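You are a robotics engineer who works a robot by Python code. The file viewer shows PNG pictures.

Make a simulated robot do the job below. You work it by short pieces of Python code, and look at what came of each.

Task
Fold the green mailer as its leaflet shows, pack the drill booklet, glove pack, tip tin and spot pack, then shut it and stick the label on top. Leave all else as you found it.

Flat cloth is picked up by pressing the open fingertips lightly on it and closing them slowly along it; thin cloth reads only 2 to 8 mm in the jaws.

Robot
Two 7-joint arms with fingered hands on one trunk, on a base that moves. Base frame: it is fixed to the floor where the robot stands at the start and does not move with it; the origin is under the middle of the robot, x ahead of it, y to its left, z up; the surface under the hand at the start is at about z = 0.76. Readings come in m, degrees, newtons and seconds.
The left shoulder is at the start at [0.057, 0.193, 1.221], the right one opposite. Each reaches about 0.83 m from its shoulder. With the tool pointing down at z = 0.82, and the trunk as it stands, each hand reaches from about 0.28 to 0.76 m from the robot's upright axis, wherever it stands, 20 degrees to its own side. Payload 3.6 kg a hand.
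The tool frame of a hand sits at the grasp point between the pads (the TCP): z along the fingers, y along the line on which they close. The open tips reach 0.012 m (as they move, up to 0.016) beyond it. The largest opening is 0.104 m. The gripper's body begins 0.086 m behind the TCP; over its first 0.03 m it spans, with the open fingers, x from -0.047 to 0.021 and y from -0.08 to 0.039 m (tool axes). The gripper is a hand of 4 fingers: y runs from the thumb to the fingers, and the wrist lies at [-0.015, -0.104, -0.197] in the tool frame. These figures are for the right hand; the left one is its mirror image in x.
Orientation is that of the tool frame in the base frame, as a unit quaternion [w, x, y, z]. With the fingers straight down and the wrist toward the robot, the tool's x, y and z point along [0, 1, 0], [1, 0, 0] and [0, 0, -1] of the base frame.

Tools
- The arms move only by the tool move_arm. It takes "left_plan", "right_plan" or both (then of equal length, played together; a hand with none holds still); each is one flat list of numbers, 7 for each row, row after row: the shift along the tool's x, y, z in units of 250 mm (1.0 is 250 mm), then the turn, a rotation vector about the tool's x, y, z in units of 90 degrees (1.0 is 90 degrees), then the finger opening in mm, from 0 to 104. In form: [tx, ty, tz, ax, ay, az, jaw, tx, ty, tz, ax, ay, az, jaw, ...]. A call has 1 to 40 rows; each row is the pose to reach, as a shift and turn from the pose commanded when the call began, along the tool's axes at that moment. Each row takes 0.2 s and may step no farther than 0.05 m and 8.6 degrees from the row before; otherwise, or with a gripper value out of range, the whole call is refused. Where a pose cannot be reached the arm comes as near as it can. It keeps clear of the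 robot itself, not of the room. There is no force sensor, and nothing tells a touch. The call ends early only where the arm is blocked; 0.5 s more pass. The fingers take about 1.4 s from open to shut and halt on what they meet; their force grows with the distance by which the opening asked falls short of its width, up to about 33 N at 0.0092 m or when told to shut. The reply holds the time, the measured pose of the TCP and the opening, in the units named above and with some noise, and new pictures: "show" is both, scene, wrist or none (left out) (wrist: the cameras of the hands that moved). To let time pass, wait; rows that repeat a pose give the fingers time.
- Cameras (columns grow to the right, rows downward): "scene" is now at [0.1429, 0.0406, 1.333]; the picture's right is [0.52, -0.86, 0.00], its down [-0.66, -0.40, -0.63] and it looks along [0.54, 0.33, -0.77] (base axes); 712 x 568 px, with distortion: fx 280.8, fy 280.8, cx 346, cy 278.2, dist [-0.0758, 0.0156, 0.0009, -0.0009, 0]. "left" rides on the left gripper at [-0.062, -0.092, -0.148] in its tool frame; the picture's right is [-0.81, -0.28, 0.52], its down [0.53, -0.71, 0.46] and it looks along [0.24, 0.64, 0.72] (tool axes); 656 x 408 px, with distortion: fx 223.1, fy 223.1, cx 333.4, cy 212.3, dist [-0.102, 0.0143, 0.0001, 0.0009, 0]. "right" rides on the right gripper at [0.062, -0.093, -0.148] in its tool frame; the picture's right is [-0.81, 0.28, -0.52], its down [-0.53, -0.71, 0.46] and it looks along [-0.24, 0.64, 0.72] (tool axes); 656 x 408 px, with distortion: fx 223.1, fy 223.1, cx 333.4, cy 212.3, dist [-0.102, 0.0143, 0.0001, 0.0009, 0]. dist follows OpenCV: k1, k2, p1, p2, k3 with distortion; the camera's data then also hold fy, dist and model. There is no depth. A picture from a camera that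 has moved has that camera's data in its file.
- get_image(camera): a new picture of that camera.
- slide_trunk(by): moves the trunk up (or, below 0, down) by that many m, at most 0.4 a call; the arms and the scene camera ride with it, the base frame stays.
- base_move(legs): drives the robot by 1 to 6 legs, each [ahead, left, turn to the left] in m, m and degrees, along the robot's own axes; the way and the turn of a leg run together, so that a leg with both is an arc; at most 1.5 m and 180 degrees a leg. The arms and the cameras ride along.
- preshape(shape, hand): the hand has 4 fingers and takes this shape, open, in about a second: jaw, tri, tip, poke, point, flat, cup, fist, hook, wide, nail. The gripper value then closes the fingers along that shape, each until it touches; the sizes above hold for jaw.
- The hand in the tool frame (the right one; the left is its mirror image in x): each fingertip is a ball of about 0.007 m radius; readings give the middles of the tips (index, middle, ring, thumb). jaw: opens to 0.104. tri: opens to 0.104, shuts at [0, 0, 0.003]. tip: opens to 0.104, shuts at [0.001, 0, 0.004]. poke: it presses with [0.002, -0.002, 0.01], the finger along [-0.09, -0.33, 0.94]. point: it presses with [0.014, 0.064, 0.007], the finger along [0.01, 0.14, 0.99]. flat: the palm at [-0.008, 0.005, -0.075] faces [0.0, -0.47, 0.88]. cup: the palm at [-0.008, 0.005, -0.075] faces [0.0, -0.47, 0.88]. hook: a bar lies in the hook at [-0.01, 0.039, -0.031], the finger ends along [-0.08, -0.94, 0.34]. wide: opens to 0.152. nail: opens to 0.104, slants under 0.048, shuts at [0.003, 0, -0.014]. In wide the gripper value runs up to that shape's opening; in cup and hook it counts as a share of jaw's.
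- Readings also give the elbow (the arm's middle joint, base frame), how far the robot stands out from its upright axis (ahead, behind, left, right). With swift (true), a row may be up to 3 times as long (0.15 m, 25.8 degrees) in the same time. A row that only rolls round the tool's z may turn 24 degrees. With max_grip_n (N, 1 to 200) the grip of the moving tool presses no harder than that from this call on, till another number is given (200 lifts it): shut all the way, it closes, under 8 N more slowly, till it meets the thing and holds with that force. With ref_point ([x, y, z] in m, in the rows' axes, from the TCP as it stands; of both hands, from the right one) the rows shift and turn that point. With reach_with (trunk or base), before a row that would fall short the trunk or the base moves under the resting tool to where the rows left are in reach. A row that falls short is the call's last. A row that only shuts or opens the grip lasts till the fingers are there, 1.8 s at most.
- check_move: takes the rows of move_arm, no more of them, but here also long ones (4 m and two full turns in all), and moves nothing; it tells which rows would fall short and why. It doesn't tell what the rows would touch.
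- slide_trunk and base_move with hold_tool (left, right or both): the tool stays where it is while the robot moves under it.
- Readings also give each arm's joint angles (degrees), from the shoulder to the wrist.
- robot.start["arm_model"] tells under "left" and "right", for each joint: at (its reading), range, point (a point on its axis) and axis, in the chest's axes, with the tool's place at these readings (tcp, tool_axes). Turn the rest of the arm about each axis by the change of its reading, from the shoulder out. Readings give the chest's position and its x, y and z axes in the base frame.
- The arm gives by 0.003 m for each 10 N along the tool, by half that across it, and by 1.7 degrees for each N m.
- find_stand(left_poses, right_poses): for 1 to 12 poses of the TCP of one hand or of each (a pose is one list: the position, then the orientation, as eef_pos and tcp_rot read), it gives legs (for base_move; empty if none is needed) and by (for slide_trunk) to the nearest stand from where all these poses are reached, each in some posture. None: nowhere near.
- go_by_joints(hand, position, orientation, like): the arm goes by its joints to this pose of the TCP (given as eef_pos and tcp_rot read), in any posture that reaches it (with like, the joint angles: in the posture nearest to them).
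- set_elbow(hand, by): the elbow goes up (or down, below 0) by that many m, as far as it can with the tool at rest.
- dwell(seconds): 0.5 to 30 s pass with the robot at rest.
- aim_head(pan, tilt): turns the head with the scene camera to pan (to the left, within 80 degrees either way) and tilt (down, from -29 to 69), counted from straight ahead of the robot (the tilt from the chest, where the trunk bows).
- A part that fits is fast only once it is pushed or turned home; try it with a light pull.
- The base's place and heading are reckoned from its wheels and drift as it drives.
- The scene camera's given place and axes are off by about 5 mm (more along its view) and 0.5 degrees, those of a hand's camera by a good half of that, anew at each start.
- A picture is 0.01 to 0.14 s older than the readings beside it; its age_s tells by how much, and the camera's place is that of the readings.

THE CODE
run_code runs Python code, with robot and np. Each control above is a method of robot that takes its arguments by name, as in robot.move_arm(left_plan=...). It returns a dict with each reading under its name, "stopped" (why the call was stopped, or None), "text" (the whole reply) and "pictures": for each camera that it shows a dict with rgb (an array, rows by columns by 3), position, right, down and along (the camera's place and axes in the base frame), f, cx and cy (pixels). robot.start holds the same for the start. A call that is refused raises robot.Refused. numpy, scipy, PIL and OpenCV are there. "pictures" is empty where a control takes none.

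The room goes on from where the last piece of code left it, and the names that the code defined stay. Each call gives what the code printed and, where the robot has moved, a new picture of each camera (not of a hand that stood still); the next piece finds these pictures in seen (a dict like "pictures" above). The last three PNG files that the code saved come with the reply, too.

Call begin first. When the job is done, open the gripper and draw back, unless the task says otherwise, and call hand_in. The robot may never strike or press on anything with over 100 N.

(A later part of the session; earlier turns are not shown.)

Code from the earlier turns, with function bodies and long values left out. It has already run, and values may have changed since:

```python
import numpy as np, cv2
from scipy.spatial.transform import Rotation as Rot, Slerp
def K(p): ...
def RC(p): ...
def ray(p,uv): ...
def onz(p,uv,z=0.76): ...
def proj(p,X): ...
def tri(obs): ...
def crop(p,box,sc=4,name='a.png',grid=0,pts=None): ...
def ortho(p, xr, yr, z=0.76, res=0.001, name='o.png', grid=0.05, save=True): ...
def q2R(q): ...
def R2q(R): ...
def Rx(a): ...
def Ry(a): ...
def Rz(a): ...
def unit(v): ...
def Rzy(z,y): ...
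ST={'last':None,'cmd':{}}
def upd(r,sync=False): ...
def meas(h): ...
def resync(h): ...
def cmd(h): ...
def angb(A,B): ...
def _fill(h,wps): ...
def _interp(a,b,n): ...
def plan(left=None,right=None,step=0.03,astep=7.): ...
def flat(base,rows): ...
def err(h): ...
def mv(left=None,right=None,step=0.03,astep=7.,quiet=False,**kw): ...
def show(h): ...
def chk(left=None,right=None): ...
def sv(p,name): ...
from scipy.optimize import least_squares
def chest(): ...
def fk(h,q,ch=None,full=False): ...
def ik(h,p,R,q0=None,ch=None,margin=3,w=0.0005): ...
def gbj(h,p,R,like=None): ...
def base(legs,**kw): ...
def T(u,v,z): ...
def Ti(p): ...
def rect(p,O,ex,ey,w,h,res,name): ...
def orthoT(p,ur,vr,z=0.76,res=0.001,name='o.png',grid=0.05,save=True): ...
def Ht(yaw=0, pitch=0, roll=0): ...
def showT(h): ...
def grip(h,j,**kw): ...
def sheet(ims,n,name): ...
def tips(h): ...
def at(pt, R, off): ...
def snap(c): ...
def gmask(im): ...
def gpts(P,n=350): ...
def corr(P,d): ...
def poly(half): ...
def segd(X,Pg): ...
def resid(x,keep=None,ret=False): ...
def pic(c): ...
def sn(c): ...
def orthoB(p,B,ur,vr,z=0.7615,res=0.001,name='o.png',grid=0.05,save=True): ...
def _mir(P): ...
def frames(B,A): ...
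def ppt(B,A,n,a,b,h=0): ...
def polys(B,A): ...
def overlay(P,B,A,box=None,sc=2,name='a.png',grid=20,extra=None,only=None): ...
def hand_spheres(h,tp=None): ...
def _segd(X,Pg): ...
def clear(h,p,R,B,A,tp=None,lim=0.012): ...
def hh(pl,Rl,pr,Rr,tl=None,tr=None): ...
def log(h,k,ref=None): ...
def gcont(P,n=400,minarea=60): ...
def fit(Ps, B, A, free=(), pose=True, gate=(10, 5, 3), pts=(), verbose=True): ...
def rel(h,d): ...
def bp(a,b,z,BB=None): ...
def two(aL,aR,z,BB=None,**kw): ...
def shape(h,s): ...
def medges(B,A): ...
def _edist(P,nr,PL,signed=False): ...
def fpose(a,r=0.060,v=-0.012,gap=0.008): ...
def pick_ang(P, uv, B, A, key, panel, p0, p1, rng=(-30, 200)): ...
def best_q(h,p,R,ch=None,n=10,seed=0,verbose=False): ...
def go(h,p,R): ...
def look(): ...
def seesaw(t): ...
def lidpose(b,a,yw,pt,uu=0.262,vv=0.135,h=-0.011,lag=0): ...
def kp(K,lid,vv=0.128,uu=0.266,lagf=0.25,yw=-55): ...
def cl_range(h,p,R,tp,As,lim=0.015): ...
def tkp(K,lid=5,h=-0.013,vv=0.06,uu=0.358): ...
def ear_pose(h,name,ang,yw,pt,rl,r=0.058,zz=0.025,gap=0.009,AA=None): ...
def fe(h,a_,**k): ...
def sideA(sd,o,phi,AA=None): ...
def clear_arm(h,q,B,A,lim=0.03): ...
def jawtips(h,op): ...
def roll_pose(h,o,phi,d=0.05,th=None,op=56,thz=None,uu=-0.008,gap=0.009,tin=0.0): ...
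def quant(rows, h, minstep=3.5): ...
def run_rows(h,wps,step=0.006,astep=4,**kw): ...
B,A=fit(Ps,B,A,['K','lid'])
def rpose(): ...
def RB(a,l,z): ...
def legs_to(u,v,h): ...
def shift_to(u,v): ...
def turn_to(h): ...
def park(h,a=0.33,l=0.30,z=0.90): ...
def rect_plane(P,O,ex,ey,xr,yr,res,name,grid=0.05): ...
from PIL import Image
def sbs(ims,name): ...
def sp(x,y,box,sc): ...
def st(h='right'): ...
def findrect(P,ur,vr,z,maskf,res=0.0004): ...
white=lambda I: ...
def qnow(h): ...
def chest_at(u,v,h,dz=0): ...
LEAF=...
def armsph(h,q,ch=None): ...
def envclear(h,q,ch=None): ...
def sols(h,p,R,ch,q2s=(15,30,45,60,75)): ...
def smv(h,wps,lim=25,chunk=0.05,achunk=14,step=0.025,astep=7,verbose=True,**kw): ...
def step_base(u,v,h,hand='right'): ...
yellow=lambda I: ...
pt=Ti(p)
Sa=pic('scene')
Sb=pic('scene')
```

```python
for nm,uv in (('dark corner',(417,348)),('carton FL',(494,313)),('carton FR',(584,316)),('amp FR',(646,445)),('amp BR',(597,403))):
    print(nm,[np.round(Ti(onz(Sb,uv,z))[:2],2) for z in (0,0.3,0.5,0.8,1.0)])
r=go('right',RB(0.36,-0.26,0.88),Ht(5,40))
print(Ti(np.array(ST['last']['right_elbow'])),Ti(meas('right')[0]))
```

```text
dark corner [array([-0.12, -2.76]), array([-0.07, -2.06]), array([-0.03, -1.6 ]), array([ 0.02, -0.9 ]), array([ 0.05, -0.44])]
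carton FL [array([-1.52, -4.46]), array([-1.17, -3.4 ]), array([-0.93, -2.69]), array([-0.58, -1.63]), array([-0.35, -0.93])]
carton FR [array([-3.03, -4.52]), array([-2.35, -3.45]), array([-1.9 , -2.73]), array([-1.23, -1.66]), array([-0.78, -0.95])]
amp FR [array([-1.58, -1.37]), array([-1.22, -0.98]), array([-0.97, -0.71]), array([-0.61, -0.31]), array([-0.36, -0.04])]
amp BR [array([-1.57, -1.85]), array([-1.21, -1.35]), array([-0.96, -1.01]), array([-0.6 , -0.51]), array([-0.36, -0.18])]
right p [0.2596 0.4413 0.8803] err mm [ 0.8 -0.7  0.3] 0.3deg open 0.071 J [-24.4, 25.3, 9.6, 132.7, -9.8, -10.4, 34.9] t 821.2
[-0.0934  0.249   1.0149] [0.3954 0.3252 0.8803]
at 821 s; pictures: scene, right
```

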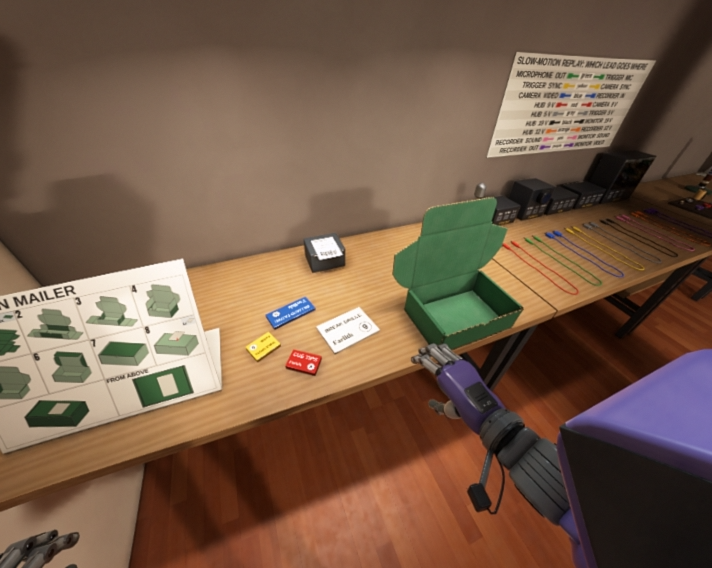

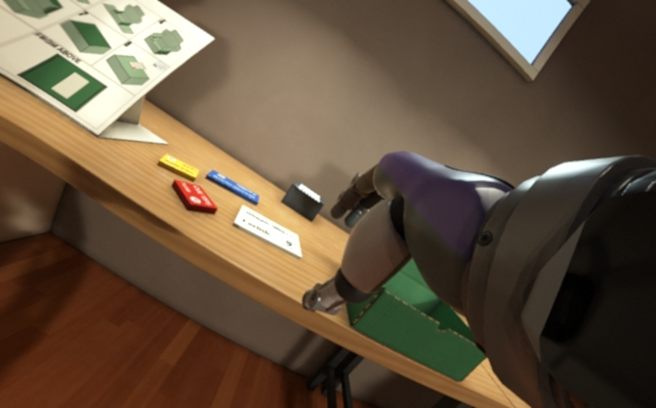

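```python
shift_to(0.05,0.17)
upd(robot.aim_head(pan=8,tilt=35))
S4=pic('scene')
orthoT(S4,(0.42,0.92),(-0.12,0.75),0.7647,0.0006,'c.png')
B2,A2=fit([S4],B,A,free=('K','lid','fL','fR','tuck','F'))
overlay(S4,B2,A2,(300,120,600,400),4,'a.png')
```

```text
None [-0.0122, 0.1793, 20.8] [0.405, 0.26, 0.398, 0.405]
robot T [0.0502 0.1726 0.7   ]
B [0.5839, 0.0859, 1.1423] A {'F': 87.0, 'K': 84.5, 'lid': 4.8, 'fL': 8.2, 'eKL': 90.0, 'eFL': 90.0, 'eKR': 90.0, 'eFR': 90.0, 'oR': 90.0, 'sR': 90.0, 'iR': 90.0, 'oL': 90.0, 'sL': 90.0, 'iL': 90.0, 'fR': -1.1, 'tuck': -3.8} n [201] med 0.37
at 827 s; pictures: scene, right, left, c.png, a.png
```

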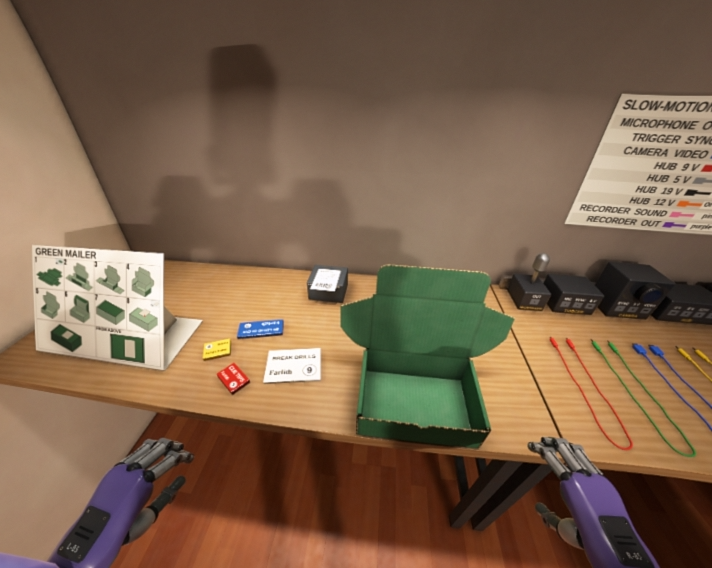

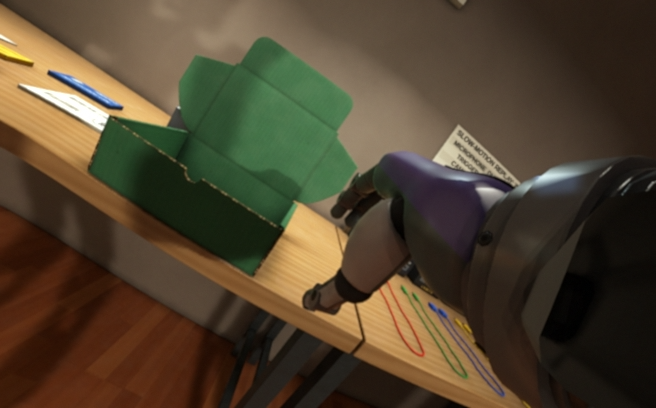

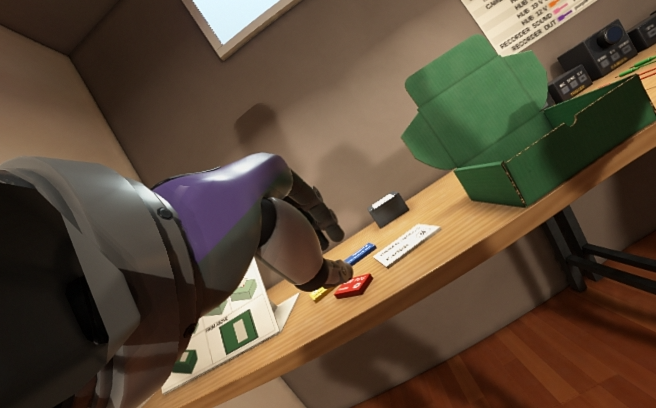

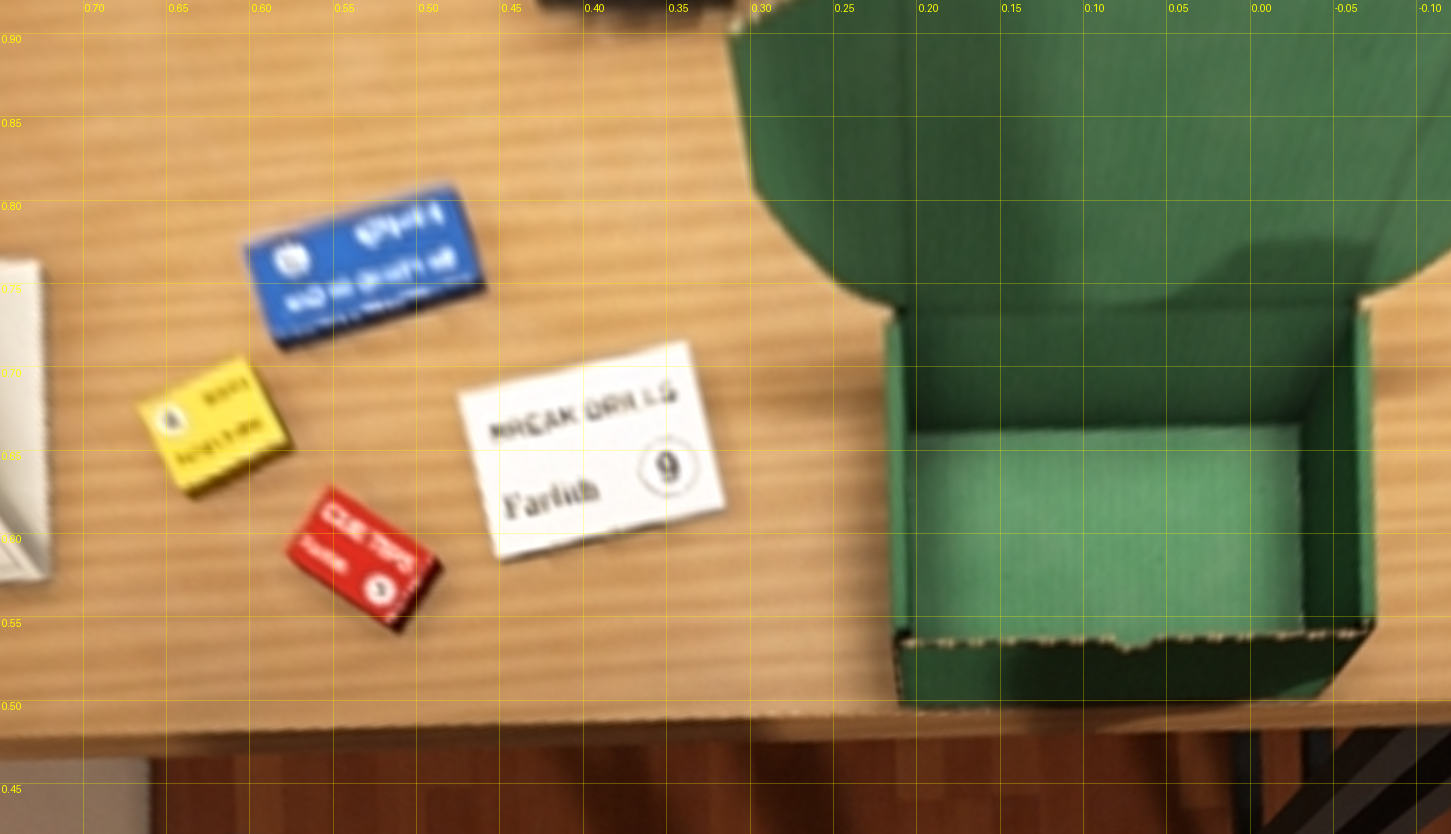

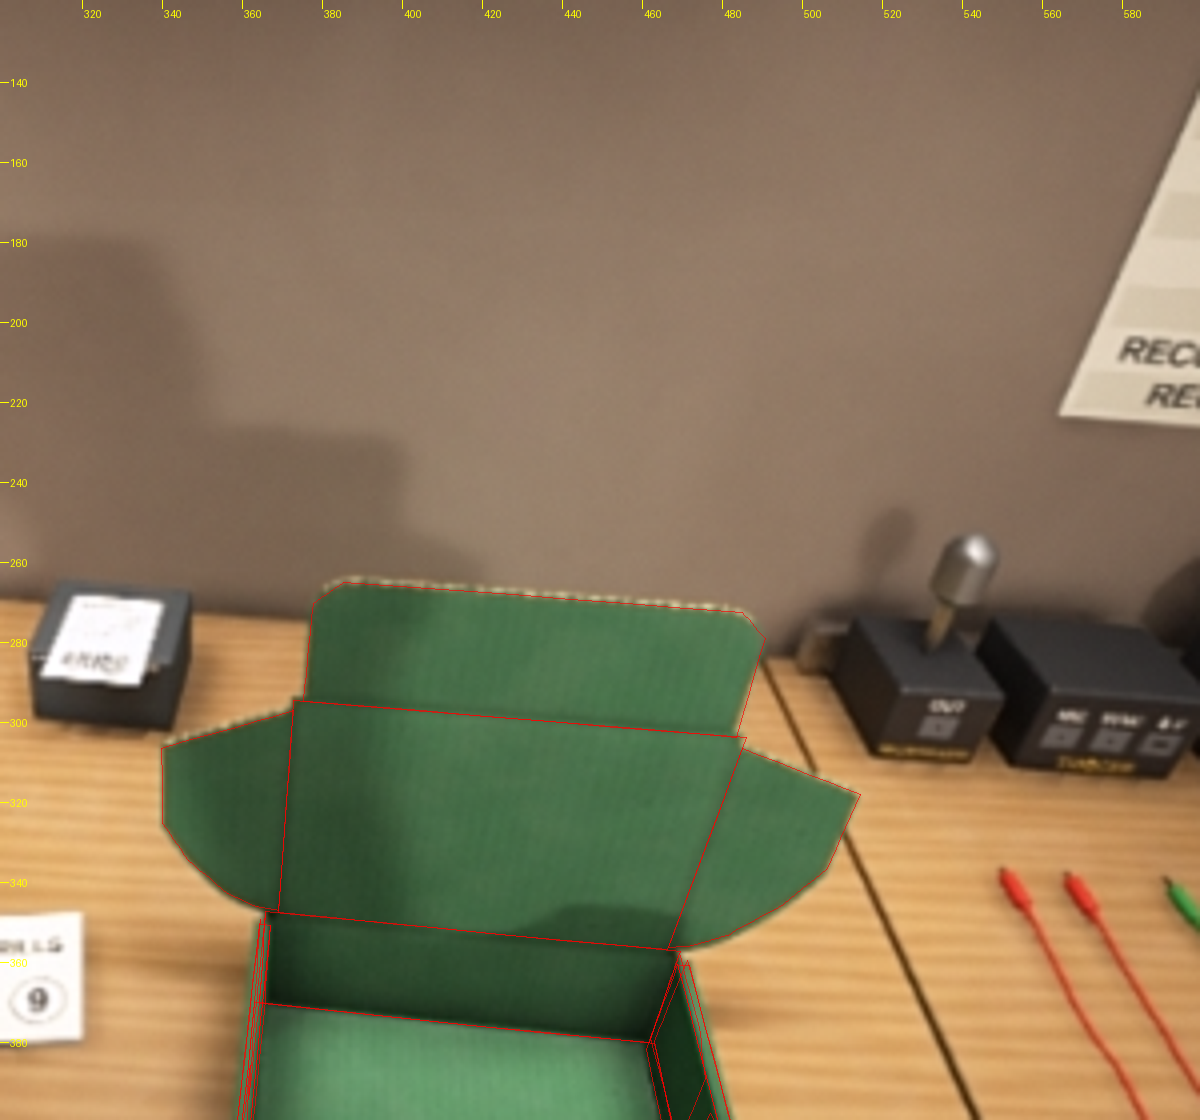

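```python
B,A=B2,A2;A['tuck']=0;A['fR']=0;A['lid']=4
LEAF=LEAF+np.array([-0.008,0.018,0])
shape('left','wide');grip('left',116,max_grip_n=200)
Rl=Ht(12.8,1.0)
ok=smv('left',[(T(0.55,0.42,0.87),Ht(5,20),None),(T(0.645,0.395,0.815),Rl,None)],chunk=0.12,achunk=20,step=0.03)
L4=pic('left');st('left')
orthoT(L4,(0.46,0.74),(0.28,0.56),0.7647,0.00025,'c.png',grid=0.02)
```

```text
[0.442 0.438 0.885] [-12.  22.   9. 135.   9. -32.  16.] elb [-0.041  0.484  0.97 ] ('f2', 288)
[0.55 0.42 0.87] [ 20.  18.  -2. 120.   4. -60.  16.] elb [0.115 0.462 0.925] ('f2', 265)
[0.598 0.408 0.842] [ 33.  13.  -5. 105.   2. -67.  17.] elb [0.185 0.437 0.931] ('f2p', 267)
[0.645 0.395 0.815] [ 48.  12. -12.  84.   2. -71.  24.] elb [0.257 0.429 0.961] ('palm', 274)
op 0.1162 err [-1.   2.1  1.1] tipz [0.8178 0.8155 0.8198 0.8174] y [ 0.065   0.0654  0.0664 -0.0669] z [-0.0011  0.0013 -0.003  -0.002 ]
at 834 s; pictures: scene, left, c.png
```

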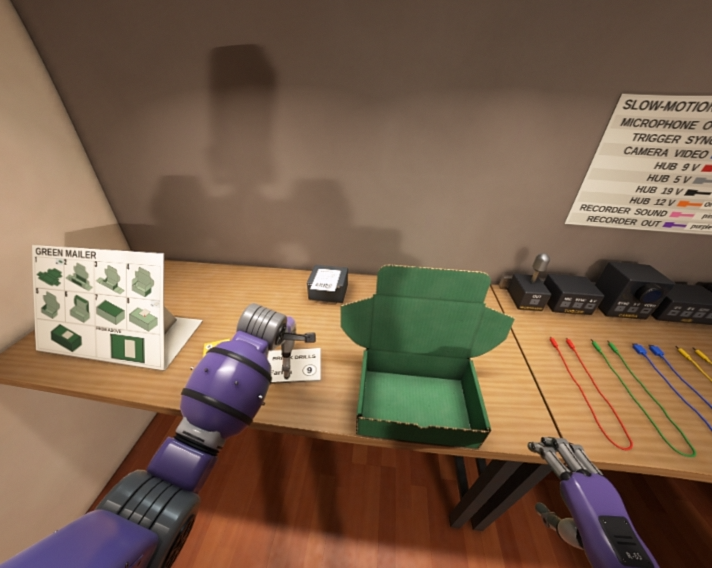

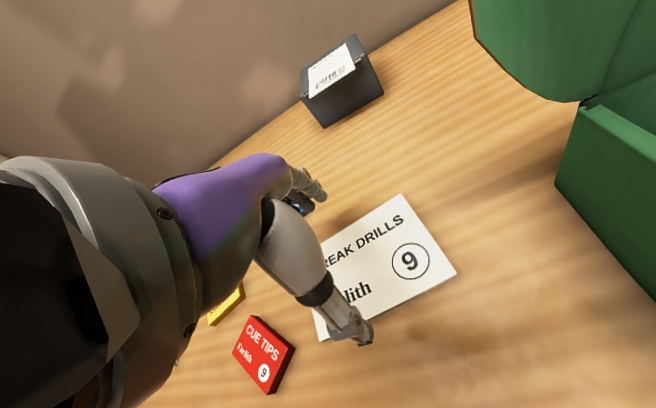

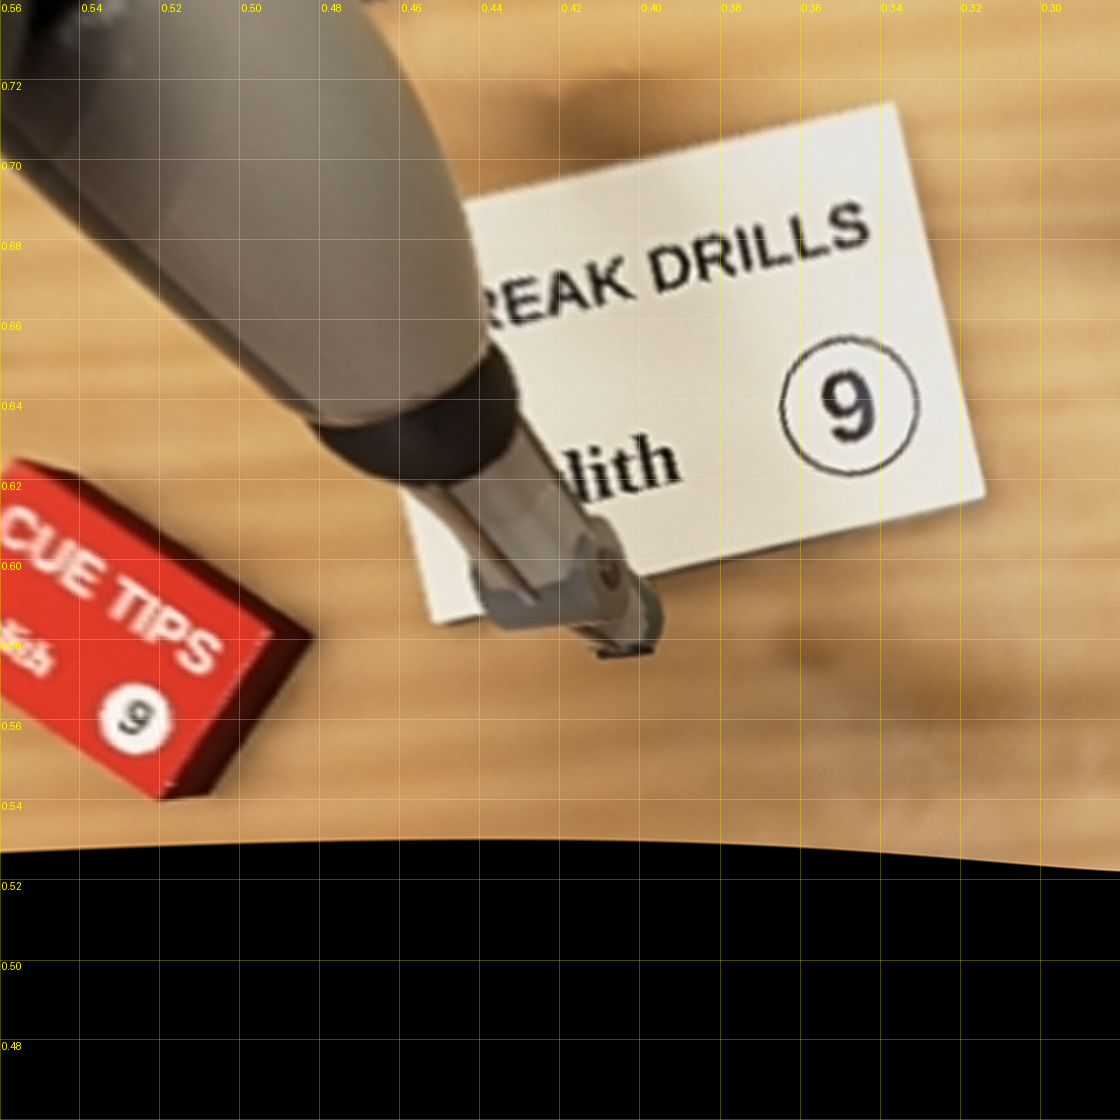

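```python
r=mv(left=[(T(0.650,0.391,0.78),Rl,None)],step=0.012,quiet=True)
r=mv(left=[(T(0.650,0.391,0.7700),Rl,None)],step=0.004,quiet=True);st('left')
grip('left',104,max_grip_n=3);st('left')
Rl=Ht(1.2,1.0)
r=mv(left=[(T(0.60,0.378,0.7700),Ht(8,1),None),(T(0.555,0.372,0.7700),Rl,None)],step=0.01,astep=3,quiet=True);st('left')
L4=pic('left');S5=pic('scene')
sbs([orthoT(L4,(0.44,0.64),(0.24,0.48),0.7647,0.00033,'c.png',grid=0.02),orthoT(L4,(0.44,0.64),(0.24,0.48),0.7587,0.00033,'c.png',grid=0.02)],'c.png')
```

```text
op 0.1162 err [ 0.   1.6 -0.9] tipz [0.7713 0.7689 0.7733 0.77  ] y [ 0.065   0.0654  0.0664 -0.0669] z [-0.0011  0.0013 -0.003  -0.002 ]
op 0.096 err [-0.6  0.8 -0.2] tipz [0.7674 0.7672 0.7708 0.7667] y [ 0.0565  0.0598  0.0601 -0.0581] z [0.0033 0.0036 0.0001 0.0021]
op 0.0943 err [0.2 1.1 1.3] tipz [0.7691 0.7688 0.7711 0.768 ] y [ 0.0556  0.0555  0.0544 -0.0564] z [0.0031 0.0033 0.001  0.0024]
at 840 s; pictures: scene, left, c.png
```

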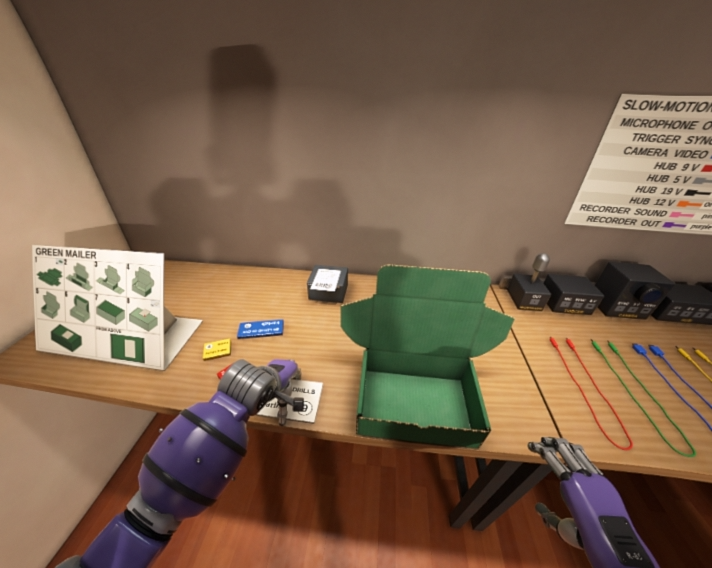

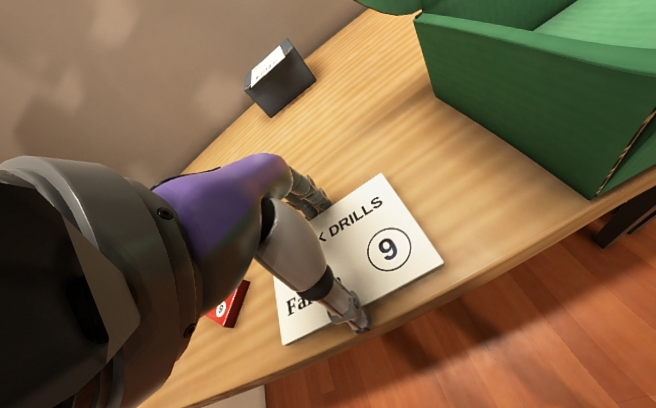

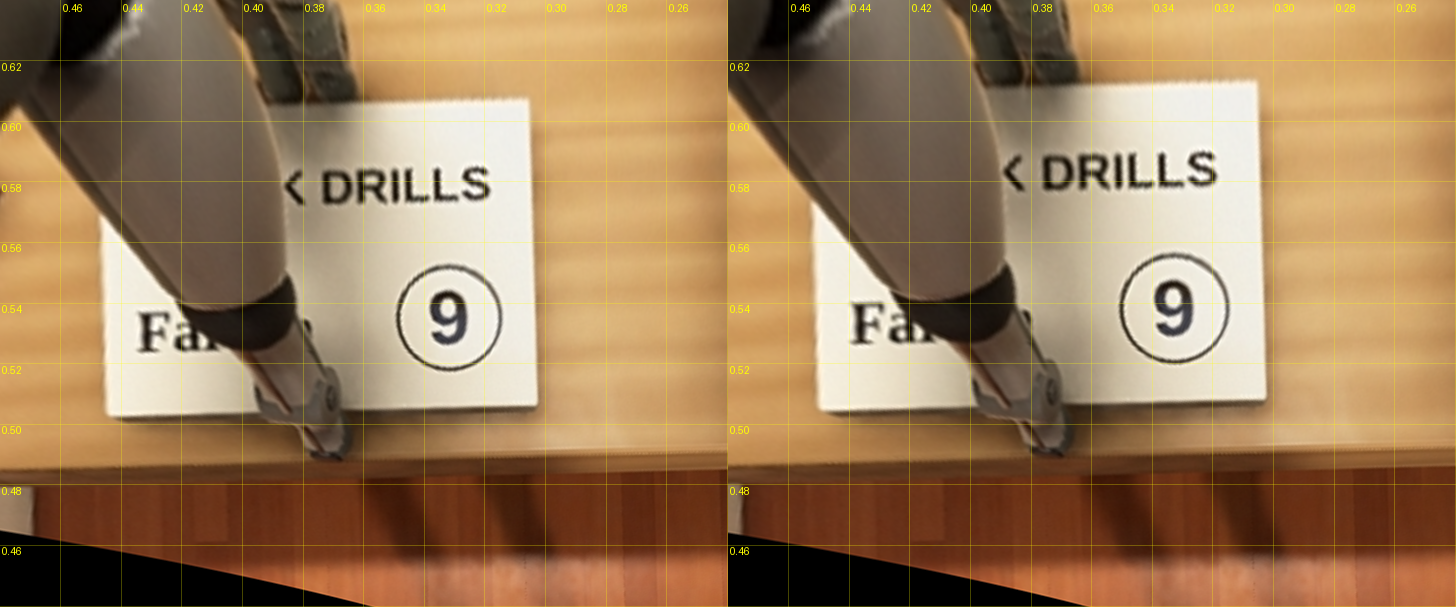

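```python
r=mv(left=[(T(0.508,0.371,0.7703),Rl,None)],step=0.006,quiet=True);st('left')
grip('left',122,max_grip_n=200)
r=mv(left=[(T(0.508,0.371,0.82),Rl,None)],step=0.012,quiet=True)
L4=pic('left')
sbs([orthoT(L4,(0.42,0.62),(0.24,0.48),0.7647,0.00033,'c.png',grid=0.02),orthoT(L4,(0.42,0.62),(0.24,0.48),0.7587,0.00033,'c.png',grid=0.02)],'c.png')
for pit in (70,80):
    q=best_q('left',T(0.474,0.373,0.762),Ht(1.2,pit),verbose=False);print(pit,q)
    q,e,a=ik('left',T(0.474,0.373,0.762),Ht(1.2,pit));print(np.round(q),e,Ti(fk('left',q,None,True)[2][[3,5]]))
    q,e,a=ik('left',T(0.42,0.373,0.762),Ht(1.2,pit));print(np.round(q),e)
```

```text
op 0.0943 err [ 1.1  2.6 -0.2] tipz [0.768  0.7679 0.7701 0.7666] y [ 0.0556  0.0555  0.0544 -0.0564] z [0.0031 0.0033 0.001  0.0024]
70 [  7.2169  16.5133 -21.5247  73.3023  33.0334  56.7652 -18.0578]
[ 4.  0.  3. 73. -2. 52.  3.] 1.3159268845986731e-05 [[0.0337 0.3666 0.9201]
 [0.2526 0.3833 0.7314]]
[-4.  4. -2. 78.  5. 56. -1.] 9.281030830105497e-07
80 [ 14.3298  13.3993 -23.3955  57.0268  27.9743  74.0411 -12.0982]
[12.  4. -4. 57.  6. 71. -2.] 1.6156088924660027e-06 [[0.074  0.3843 0.9142]
 [0.2613 0.3835 0.6935]]
[ 4.  4. -4. 63.  6. 73. -2.] 1.3892075216542453e-06
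at 845 s; pictures: scene, left, c.png
```

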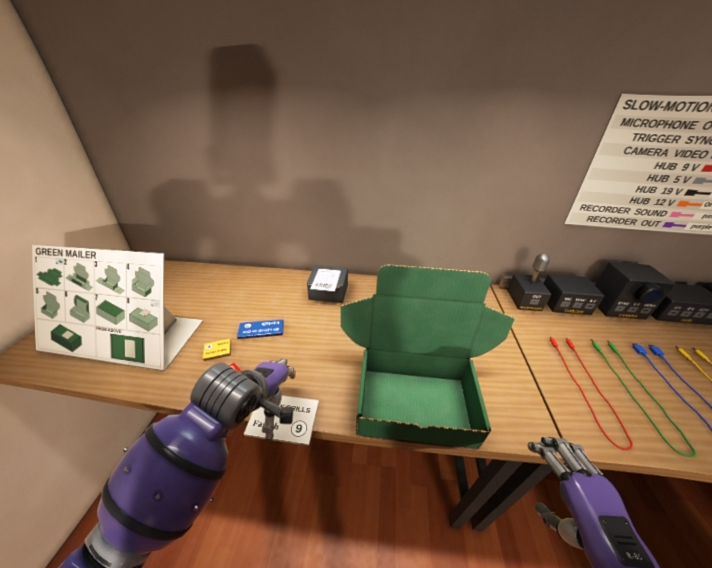

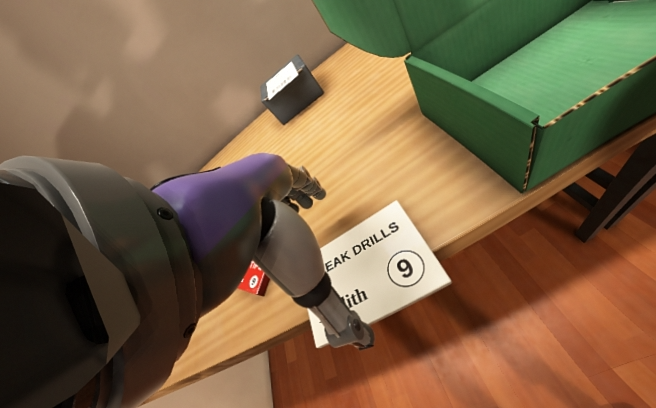

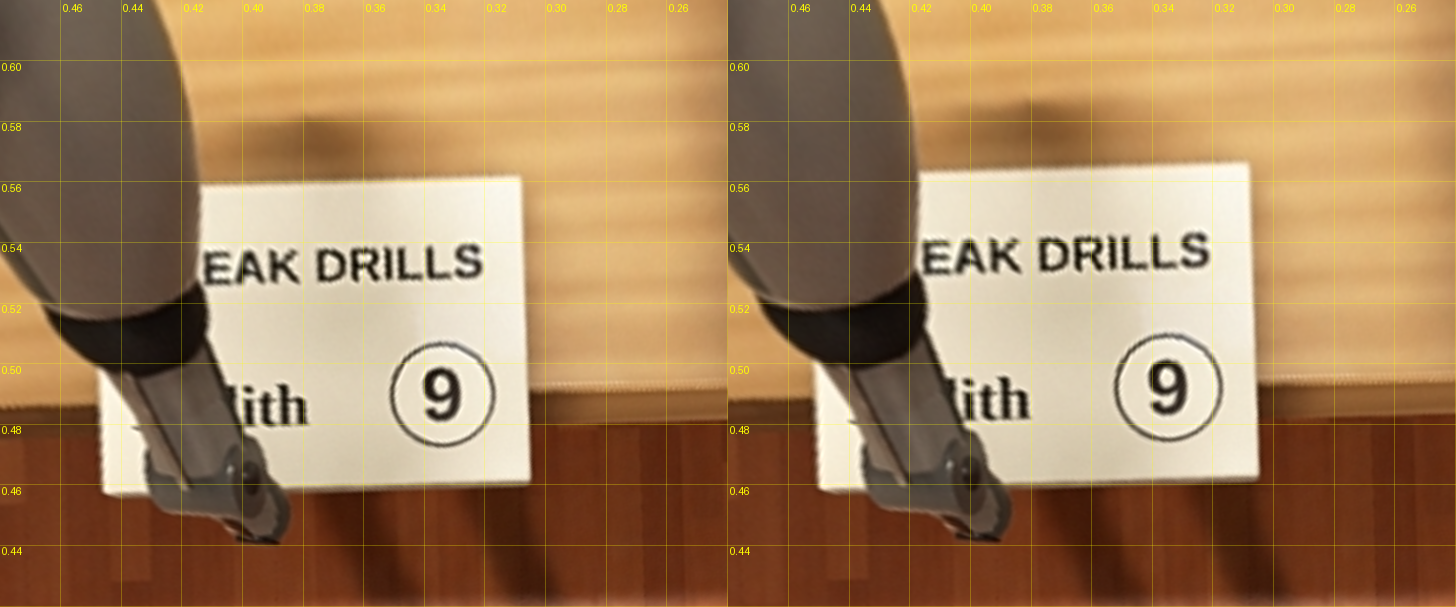

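```python
r=mv(left=[(T(0.50,0.374,0.85),Ht(1.2,10),None),(T(0.42,0.375,0.85),Ht(1.2,45),None)],step=0.03)
shape('left','jaw');grip('left',36)
Rp=Ht(1.2,78)
r=mv(left=[(T(0.41,0.374,0.7645),Rp,None)],step=0.02)
r=mv(left=[(T(0.440,0.3745,0.7645),Rp,None)],step=0.01);print(tips('left'))
L5=pic('left')
pts=[proj(L5,T(0.459+0.0212*(0.375-v),v,z)) for v in (0.305,0.375,0.446) for z in (0.7587,0.7647)]+[proj(L5,T(0.491+0.0212*(0.375-v),v,0.7587)) for v in (0.25,0.28,0.305)]
crop(L5,(230,100,530,360),4,'b.png',grid=10,pts=pts)
```

```text
left p [0.2653 0.4971 0.8492] err mm [-0.2  0.6 -0.8] 0.2deg open 0.1216 J [-17.8, 4.1, 1.4, 125.4, -27.9, -3.2, 32.1] t 847.3
left p [0.2562 0.4934 0.7642] err mm [-0.3  1.3 -0.3] 0.3deg open 0.0339 J [1.8, 12.3, -15.9, 67.6, 20.9, 71.8, -10.4] t 853.1
left p [0.2852 0.5036 0.7625] err mm [ 0.7  0.7 -2. ] 0.2deg open 0.0339 J [6.0, 11.7, -15.8, 65.3, 21.0, 69.6, -10.0] t 854.2
[[0.4507 0.3689 0.7858]
 [0.4498 0.3856 0.7854]
 [0.4453 0.4027 0.7876]
 [0.4381 0.3745 0.7369]]
at 854 s; pictures: scene, left, b.png
```

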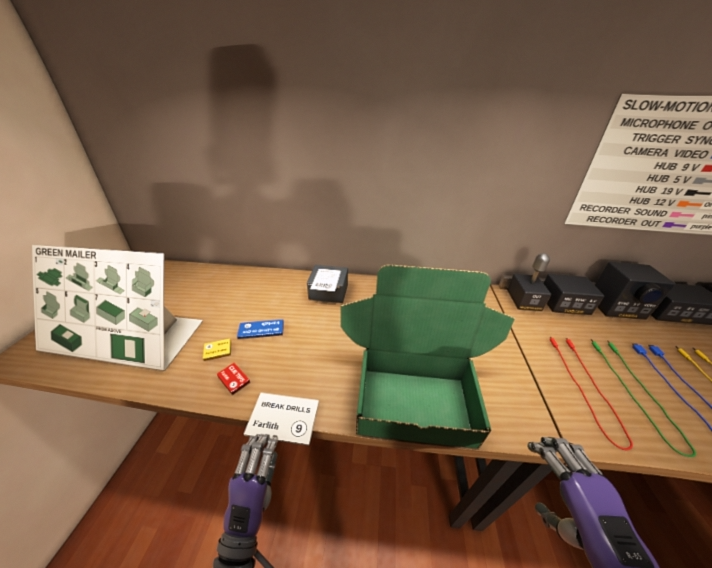

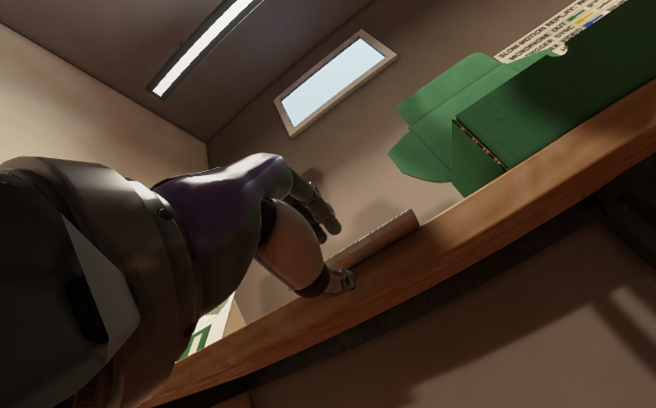

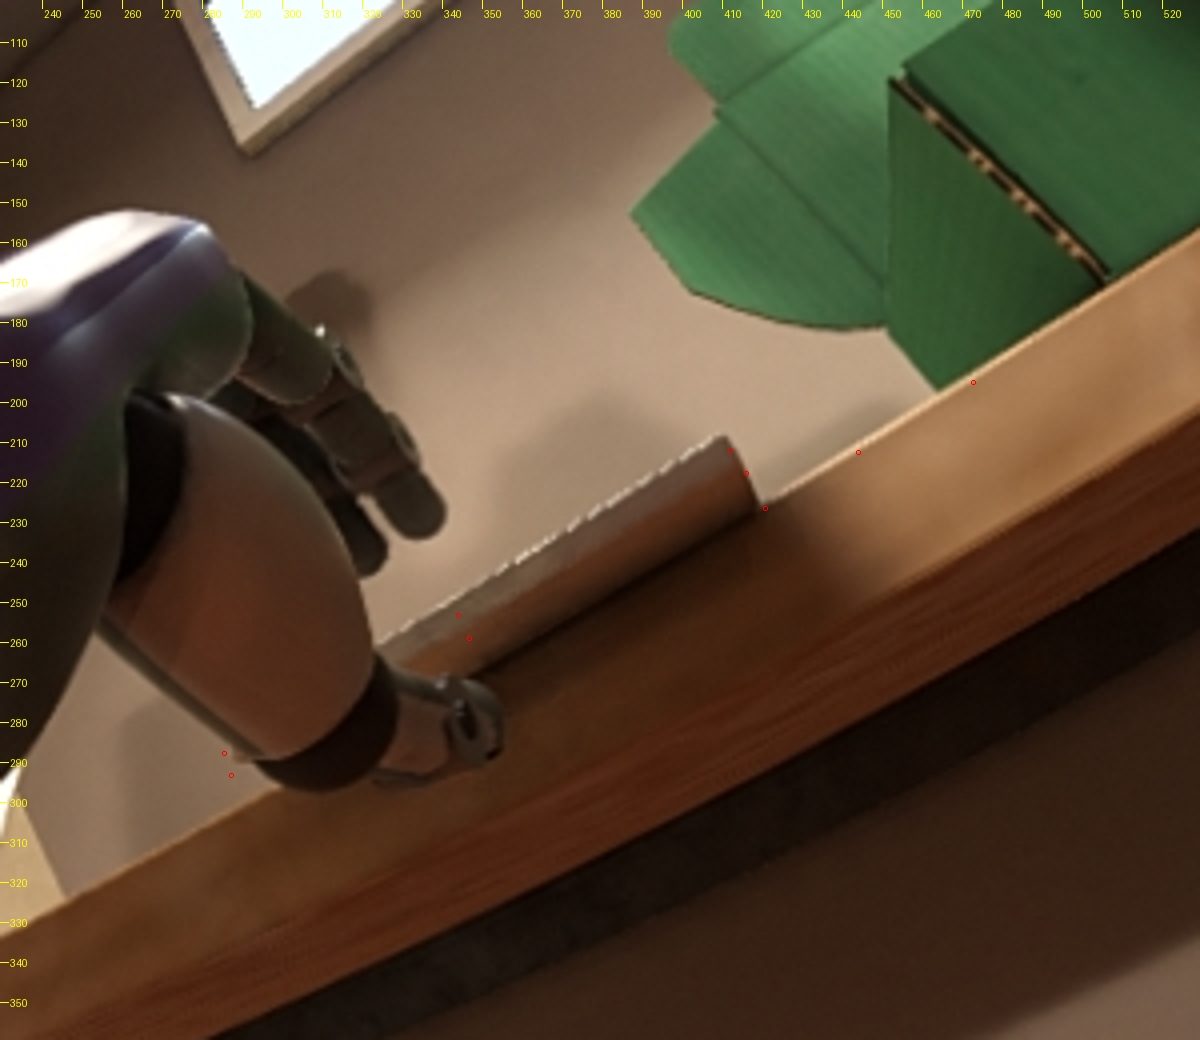

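```python
r=mv(left=[(T(0.445,0.3745,0.7672),Rp,None),(T(0.476,0.3745,0.7672),Rp,None)],step=0.008);print(tips('left'))
grip('left',16);print(tips('left'))
grip('left',0,max_grip_n=15);upd(robot.dwell(seconds=0.6));st('left');print(tips('left'))
L5=pic('left')
r=mv(left=[(T(0.476,0.3745,0.785),Rp,None)],step=0.006,quiet=True)
r=mv(left=[(T(0.505,0.3745,0.81),Ht(1.2,75),None)],step=0.01,quiet=True);st('left')
L6=pic('left');S6=pic('scene')
sbs([crop(L5,(230,100,530,360),2.5,'b.png',grid=10),crop(L6,(230,100,530,360),2.5,'b.png',grid=10)],'b.png')
```

```text
left p [0.3202 0.5158 0.7658] err mm [ 1.9  0.5 -1.4] 0.3deg open 0.0339 J [11.1, 11.0, -15.7, 62.4, 21.0, 67.2, -9.6] t 855.6
[[0.4878 0.3684 0.789 ]
 [0.4869 0.385  0.7887]
 [0.4823 0.4021 0.7909]
 [0.4751 0.374  0.7402]]
[[0.4864 0.3685 0.7801]
 [0.4844 0.3858 0.7797]
 [0.4804 0.4019 0.7817]
 [0.4775 0.3749 0.7473]]
op 0.0049 err [0.7 1.4 0.3] tipz [0.7743 0.773  0.7747 0.7565] y [ 0.0075  0.0064  0.0071 -0.0106] z [ 0.0023  0.0039 -0.0006  0.0028]
[[0.4807 0.3696 0.7743]
 [0.4816 0.3877 0.773 ]
 [0.477  0.4036 0.7747]
 [0.4772 0.376  0.7565]]
op 0.0041 err [ 0.1  1.4 -2.1] tipz [0.8157 0.8139 0.8123 0.7977] y [ 0.0092  0.007   0.0048 -0.0099] z [0.0043 0.0028 0.0008 0.0024]
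at 861 s; pictures: scene, left, b.png
```

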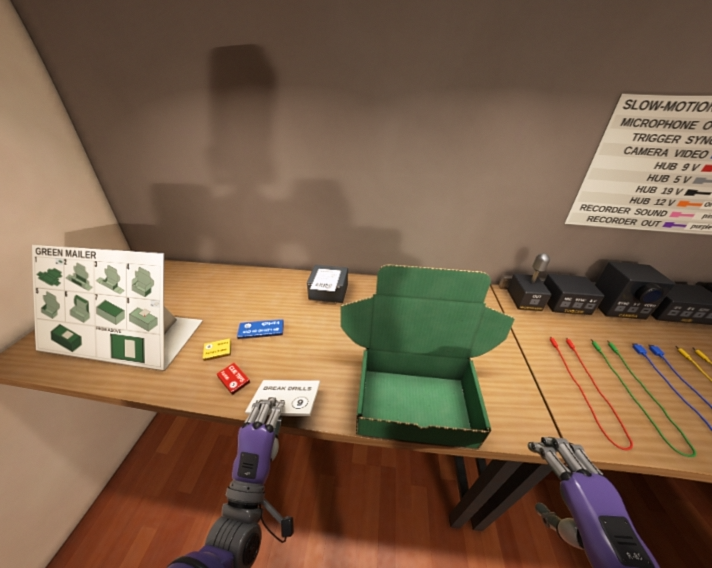

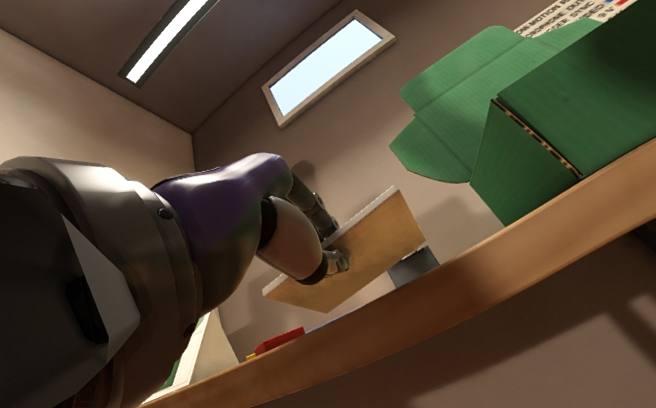

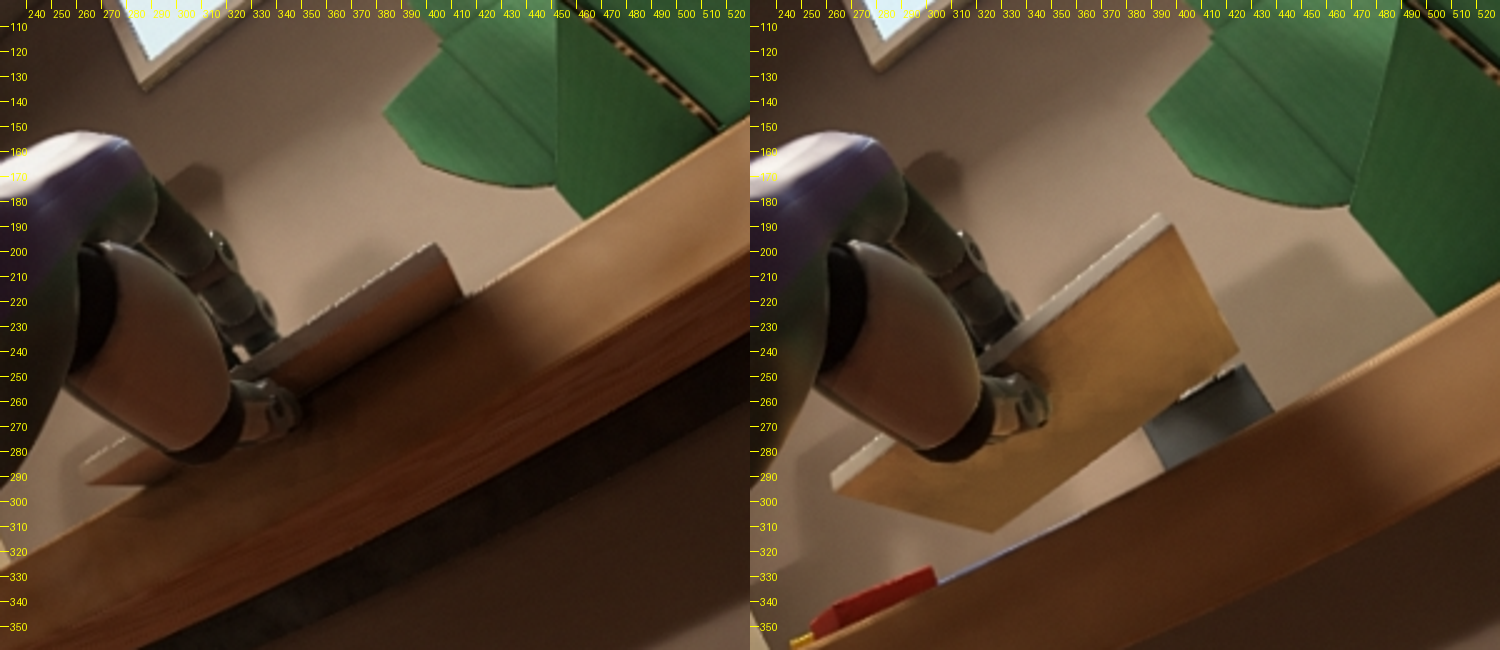

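```python
def plate_pose(P,uvs,L=0.141,W=0.101,h='left'):
    # corners: near-right, far-right, far-left, near-left (underside); plate frame: a away from hand, b left
    loc=np.array([(0,-L/2,0),(W,-L/2,0),(W,L/2,0),(0,L/2,0)])
    p,R=meas(h)
    R0=np.array([[0,1,0],[0,0,1],[1,0,0.]])  # plate axes in tool frame: a=z, b=x, n=y
    def f(x):
        Rp_=Rot.from_rotvec(x[3:]).as_matrix()@R0
        X=p+(x[:3]+loc@Rp_.T)@R.T
        return (proj(P,X)-np.array(uvs)).ravel()
    s=least_squares(f,np.r_[0,-0.003,-0.02,0,0,0])
    return s.x[:3],Rot.from_rotvec(s.x[3:]).as_matrix()@R0,np.degrees(s.x[3:]),np.abs(s.fun).max()
uv=[sp(x-750,y,(230,100),2.5) for x,y in ((1173,224),(1240,350),(992,534),(831,489))]
o,Rpl,ang,e=plate_pose(L6,uv);print(o,ang,e)
r=mv(left=[(T(0.52,0.3745,0.87),Ht(1.2,65),None),(T(0.57,0.37,0.93),Ht(1.2,30),None)],step=0.02,astep=5);st('left')
L7=pic('left')
def plate_pts(h='left',p=None,R=None,L=0.141,W=0.101):
    if p is None: p,R=meas(h)
    loc=np.array([(0,-L/2,0),(W,-L/2,0),(W,L/2,0),(0,L/2,0)])
    return p+(o+loc@Rpl.T)@R.T
crop(L7,(230,100,530,360),4,'b.png',grid=10,pts=proj(L7,plate_pts()));print(Ti(plate_pts()))
```

```text
[-0.0001 -0.0021 -0.0151] [ 0.4032  0.689  -8.0633] 0.5356635779133683
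left p [0.4084 0.5447 0.9267] err mm [ 0.3  1.3 -3.3] 0.4deg open 0.004 J [22.1, 13.7, -6.2, 124.6, -1.4, -56.5, 16.0] t 864.2
op 0.004 err [ 0.7  1.2 -3.3] tipz [0.927  0.9279 0.9287 0.9199] y [ 0.0075  0.0062  0.0052 -0.0096] z [0.004  0.0022 0.0007 0.0023]
[[0.5723 0.3012 0.9428]
 [0.6219 0.3039 0.8548]
 [0.6001 0.443  0.8468]
 [0.5505 0.4403 0.9348]]
at 864 s; pictures: scene, left, b.png
```

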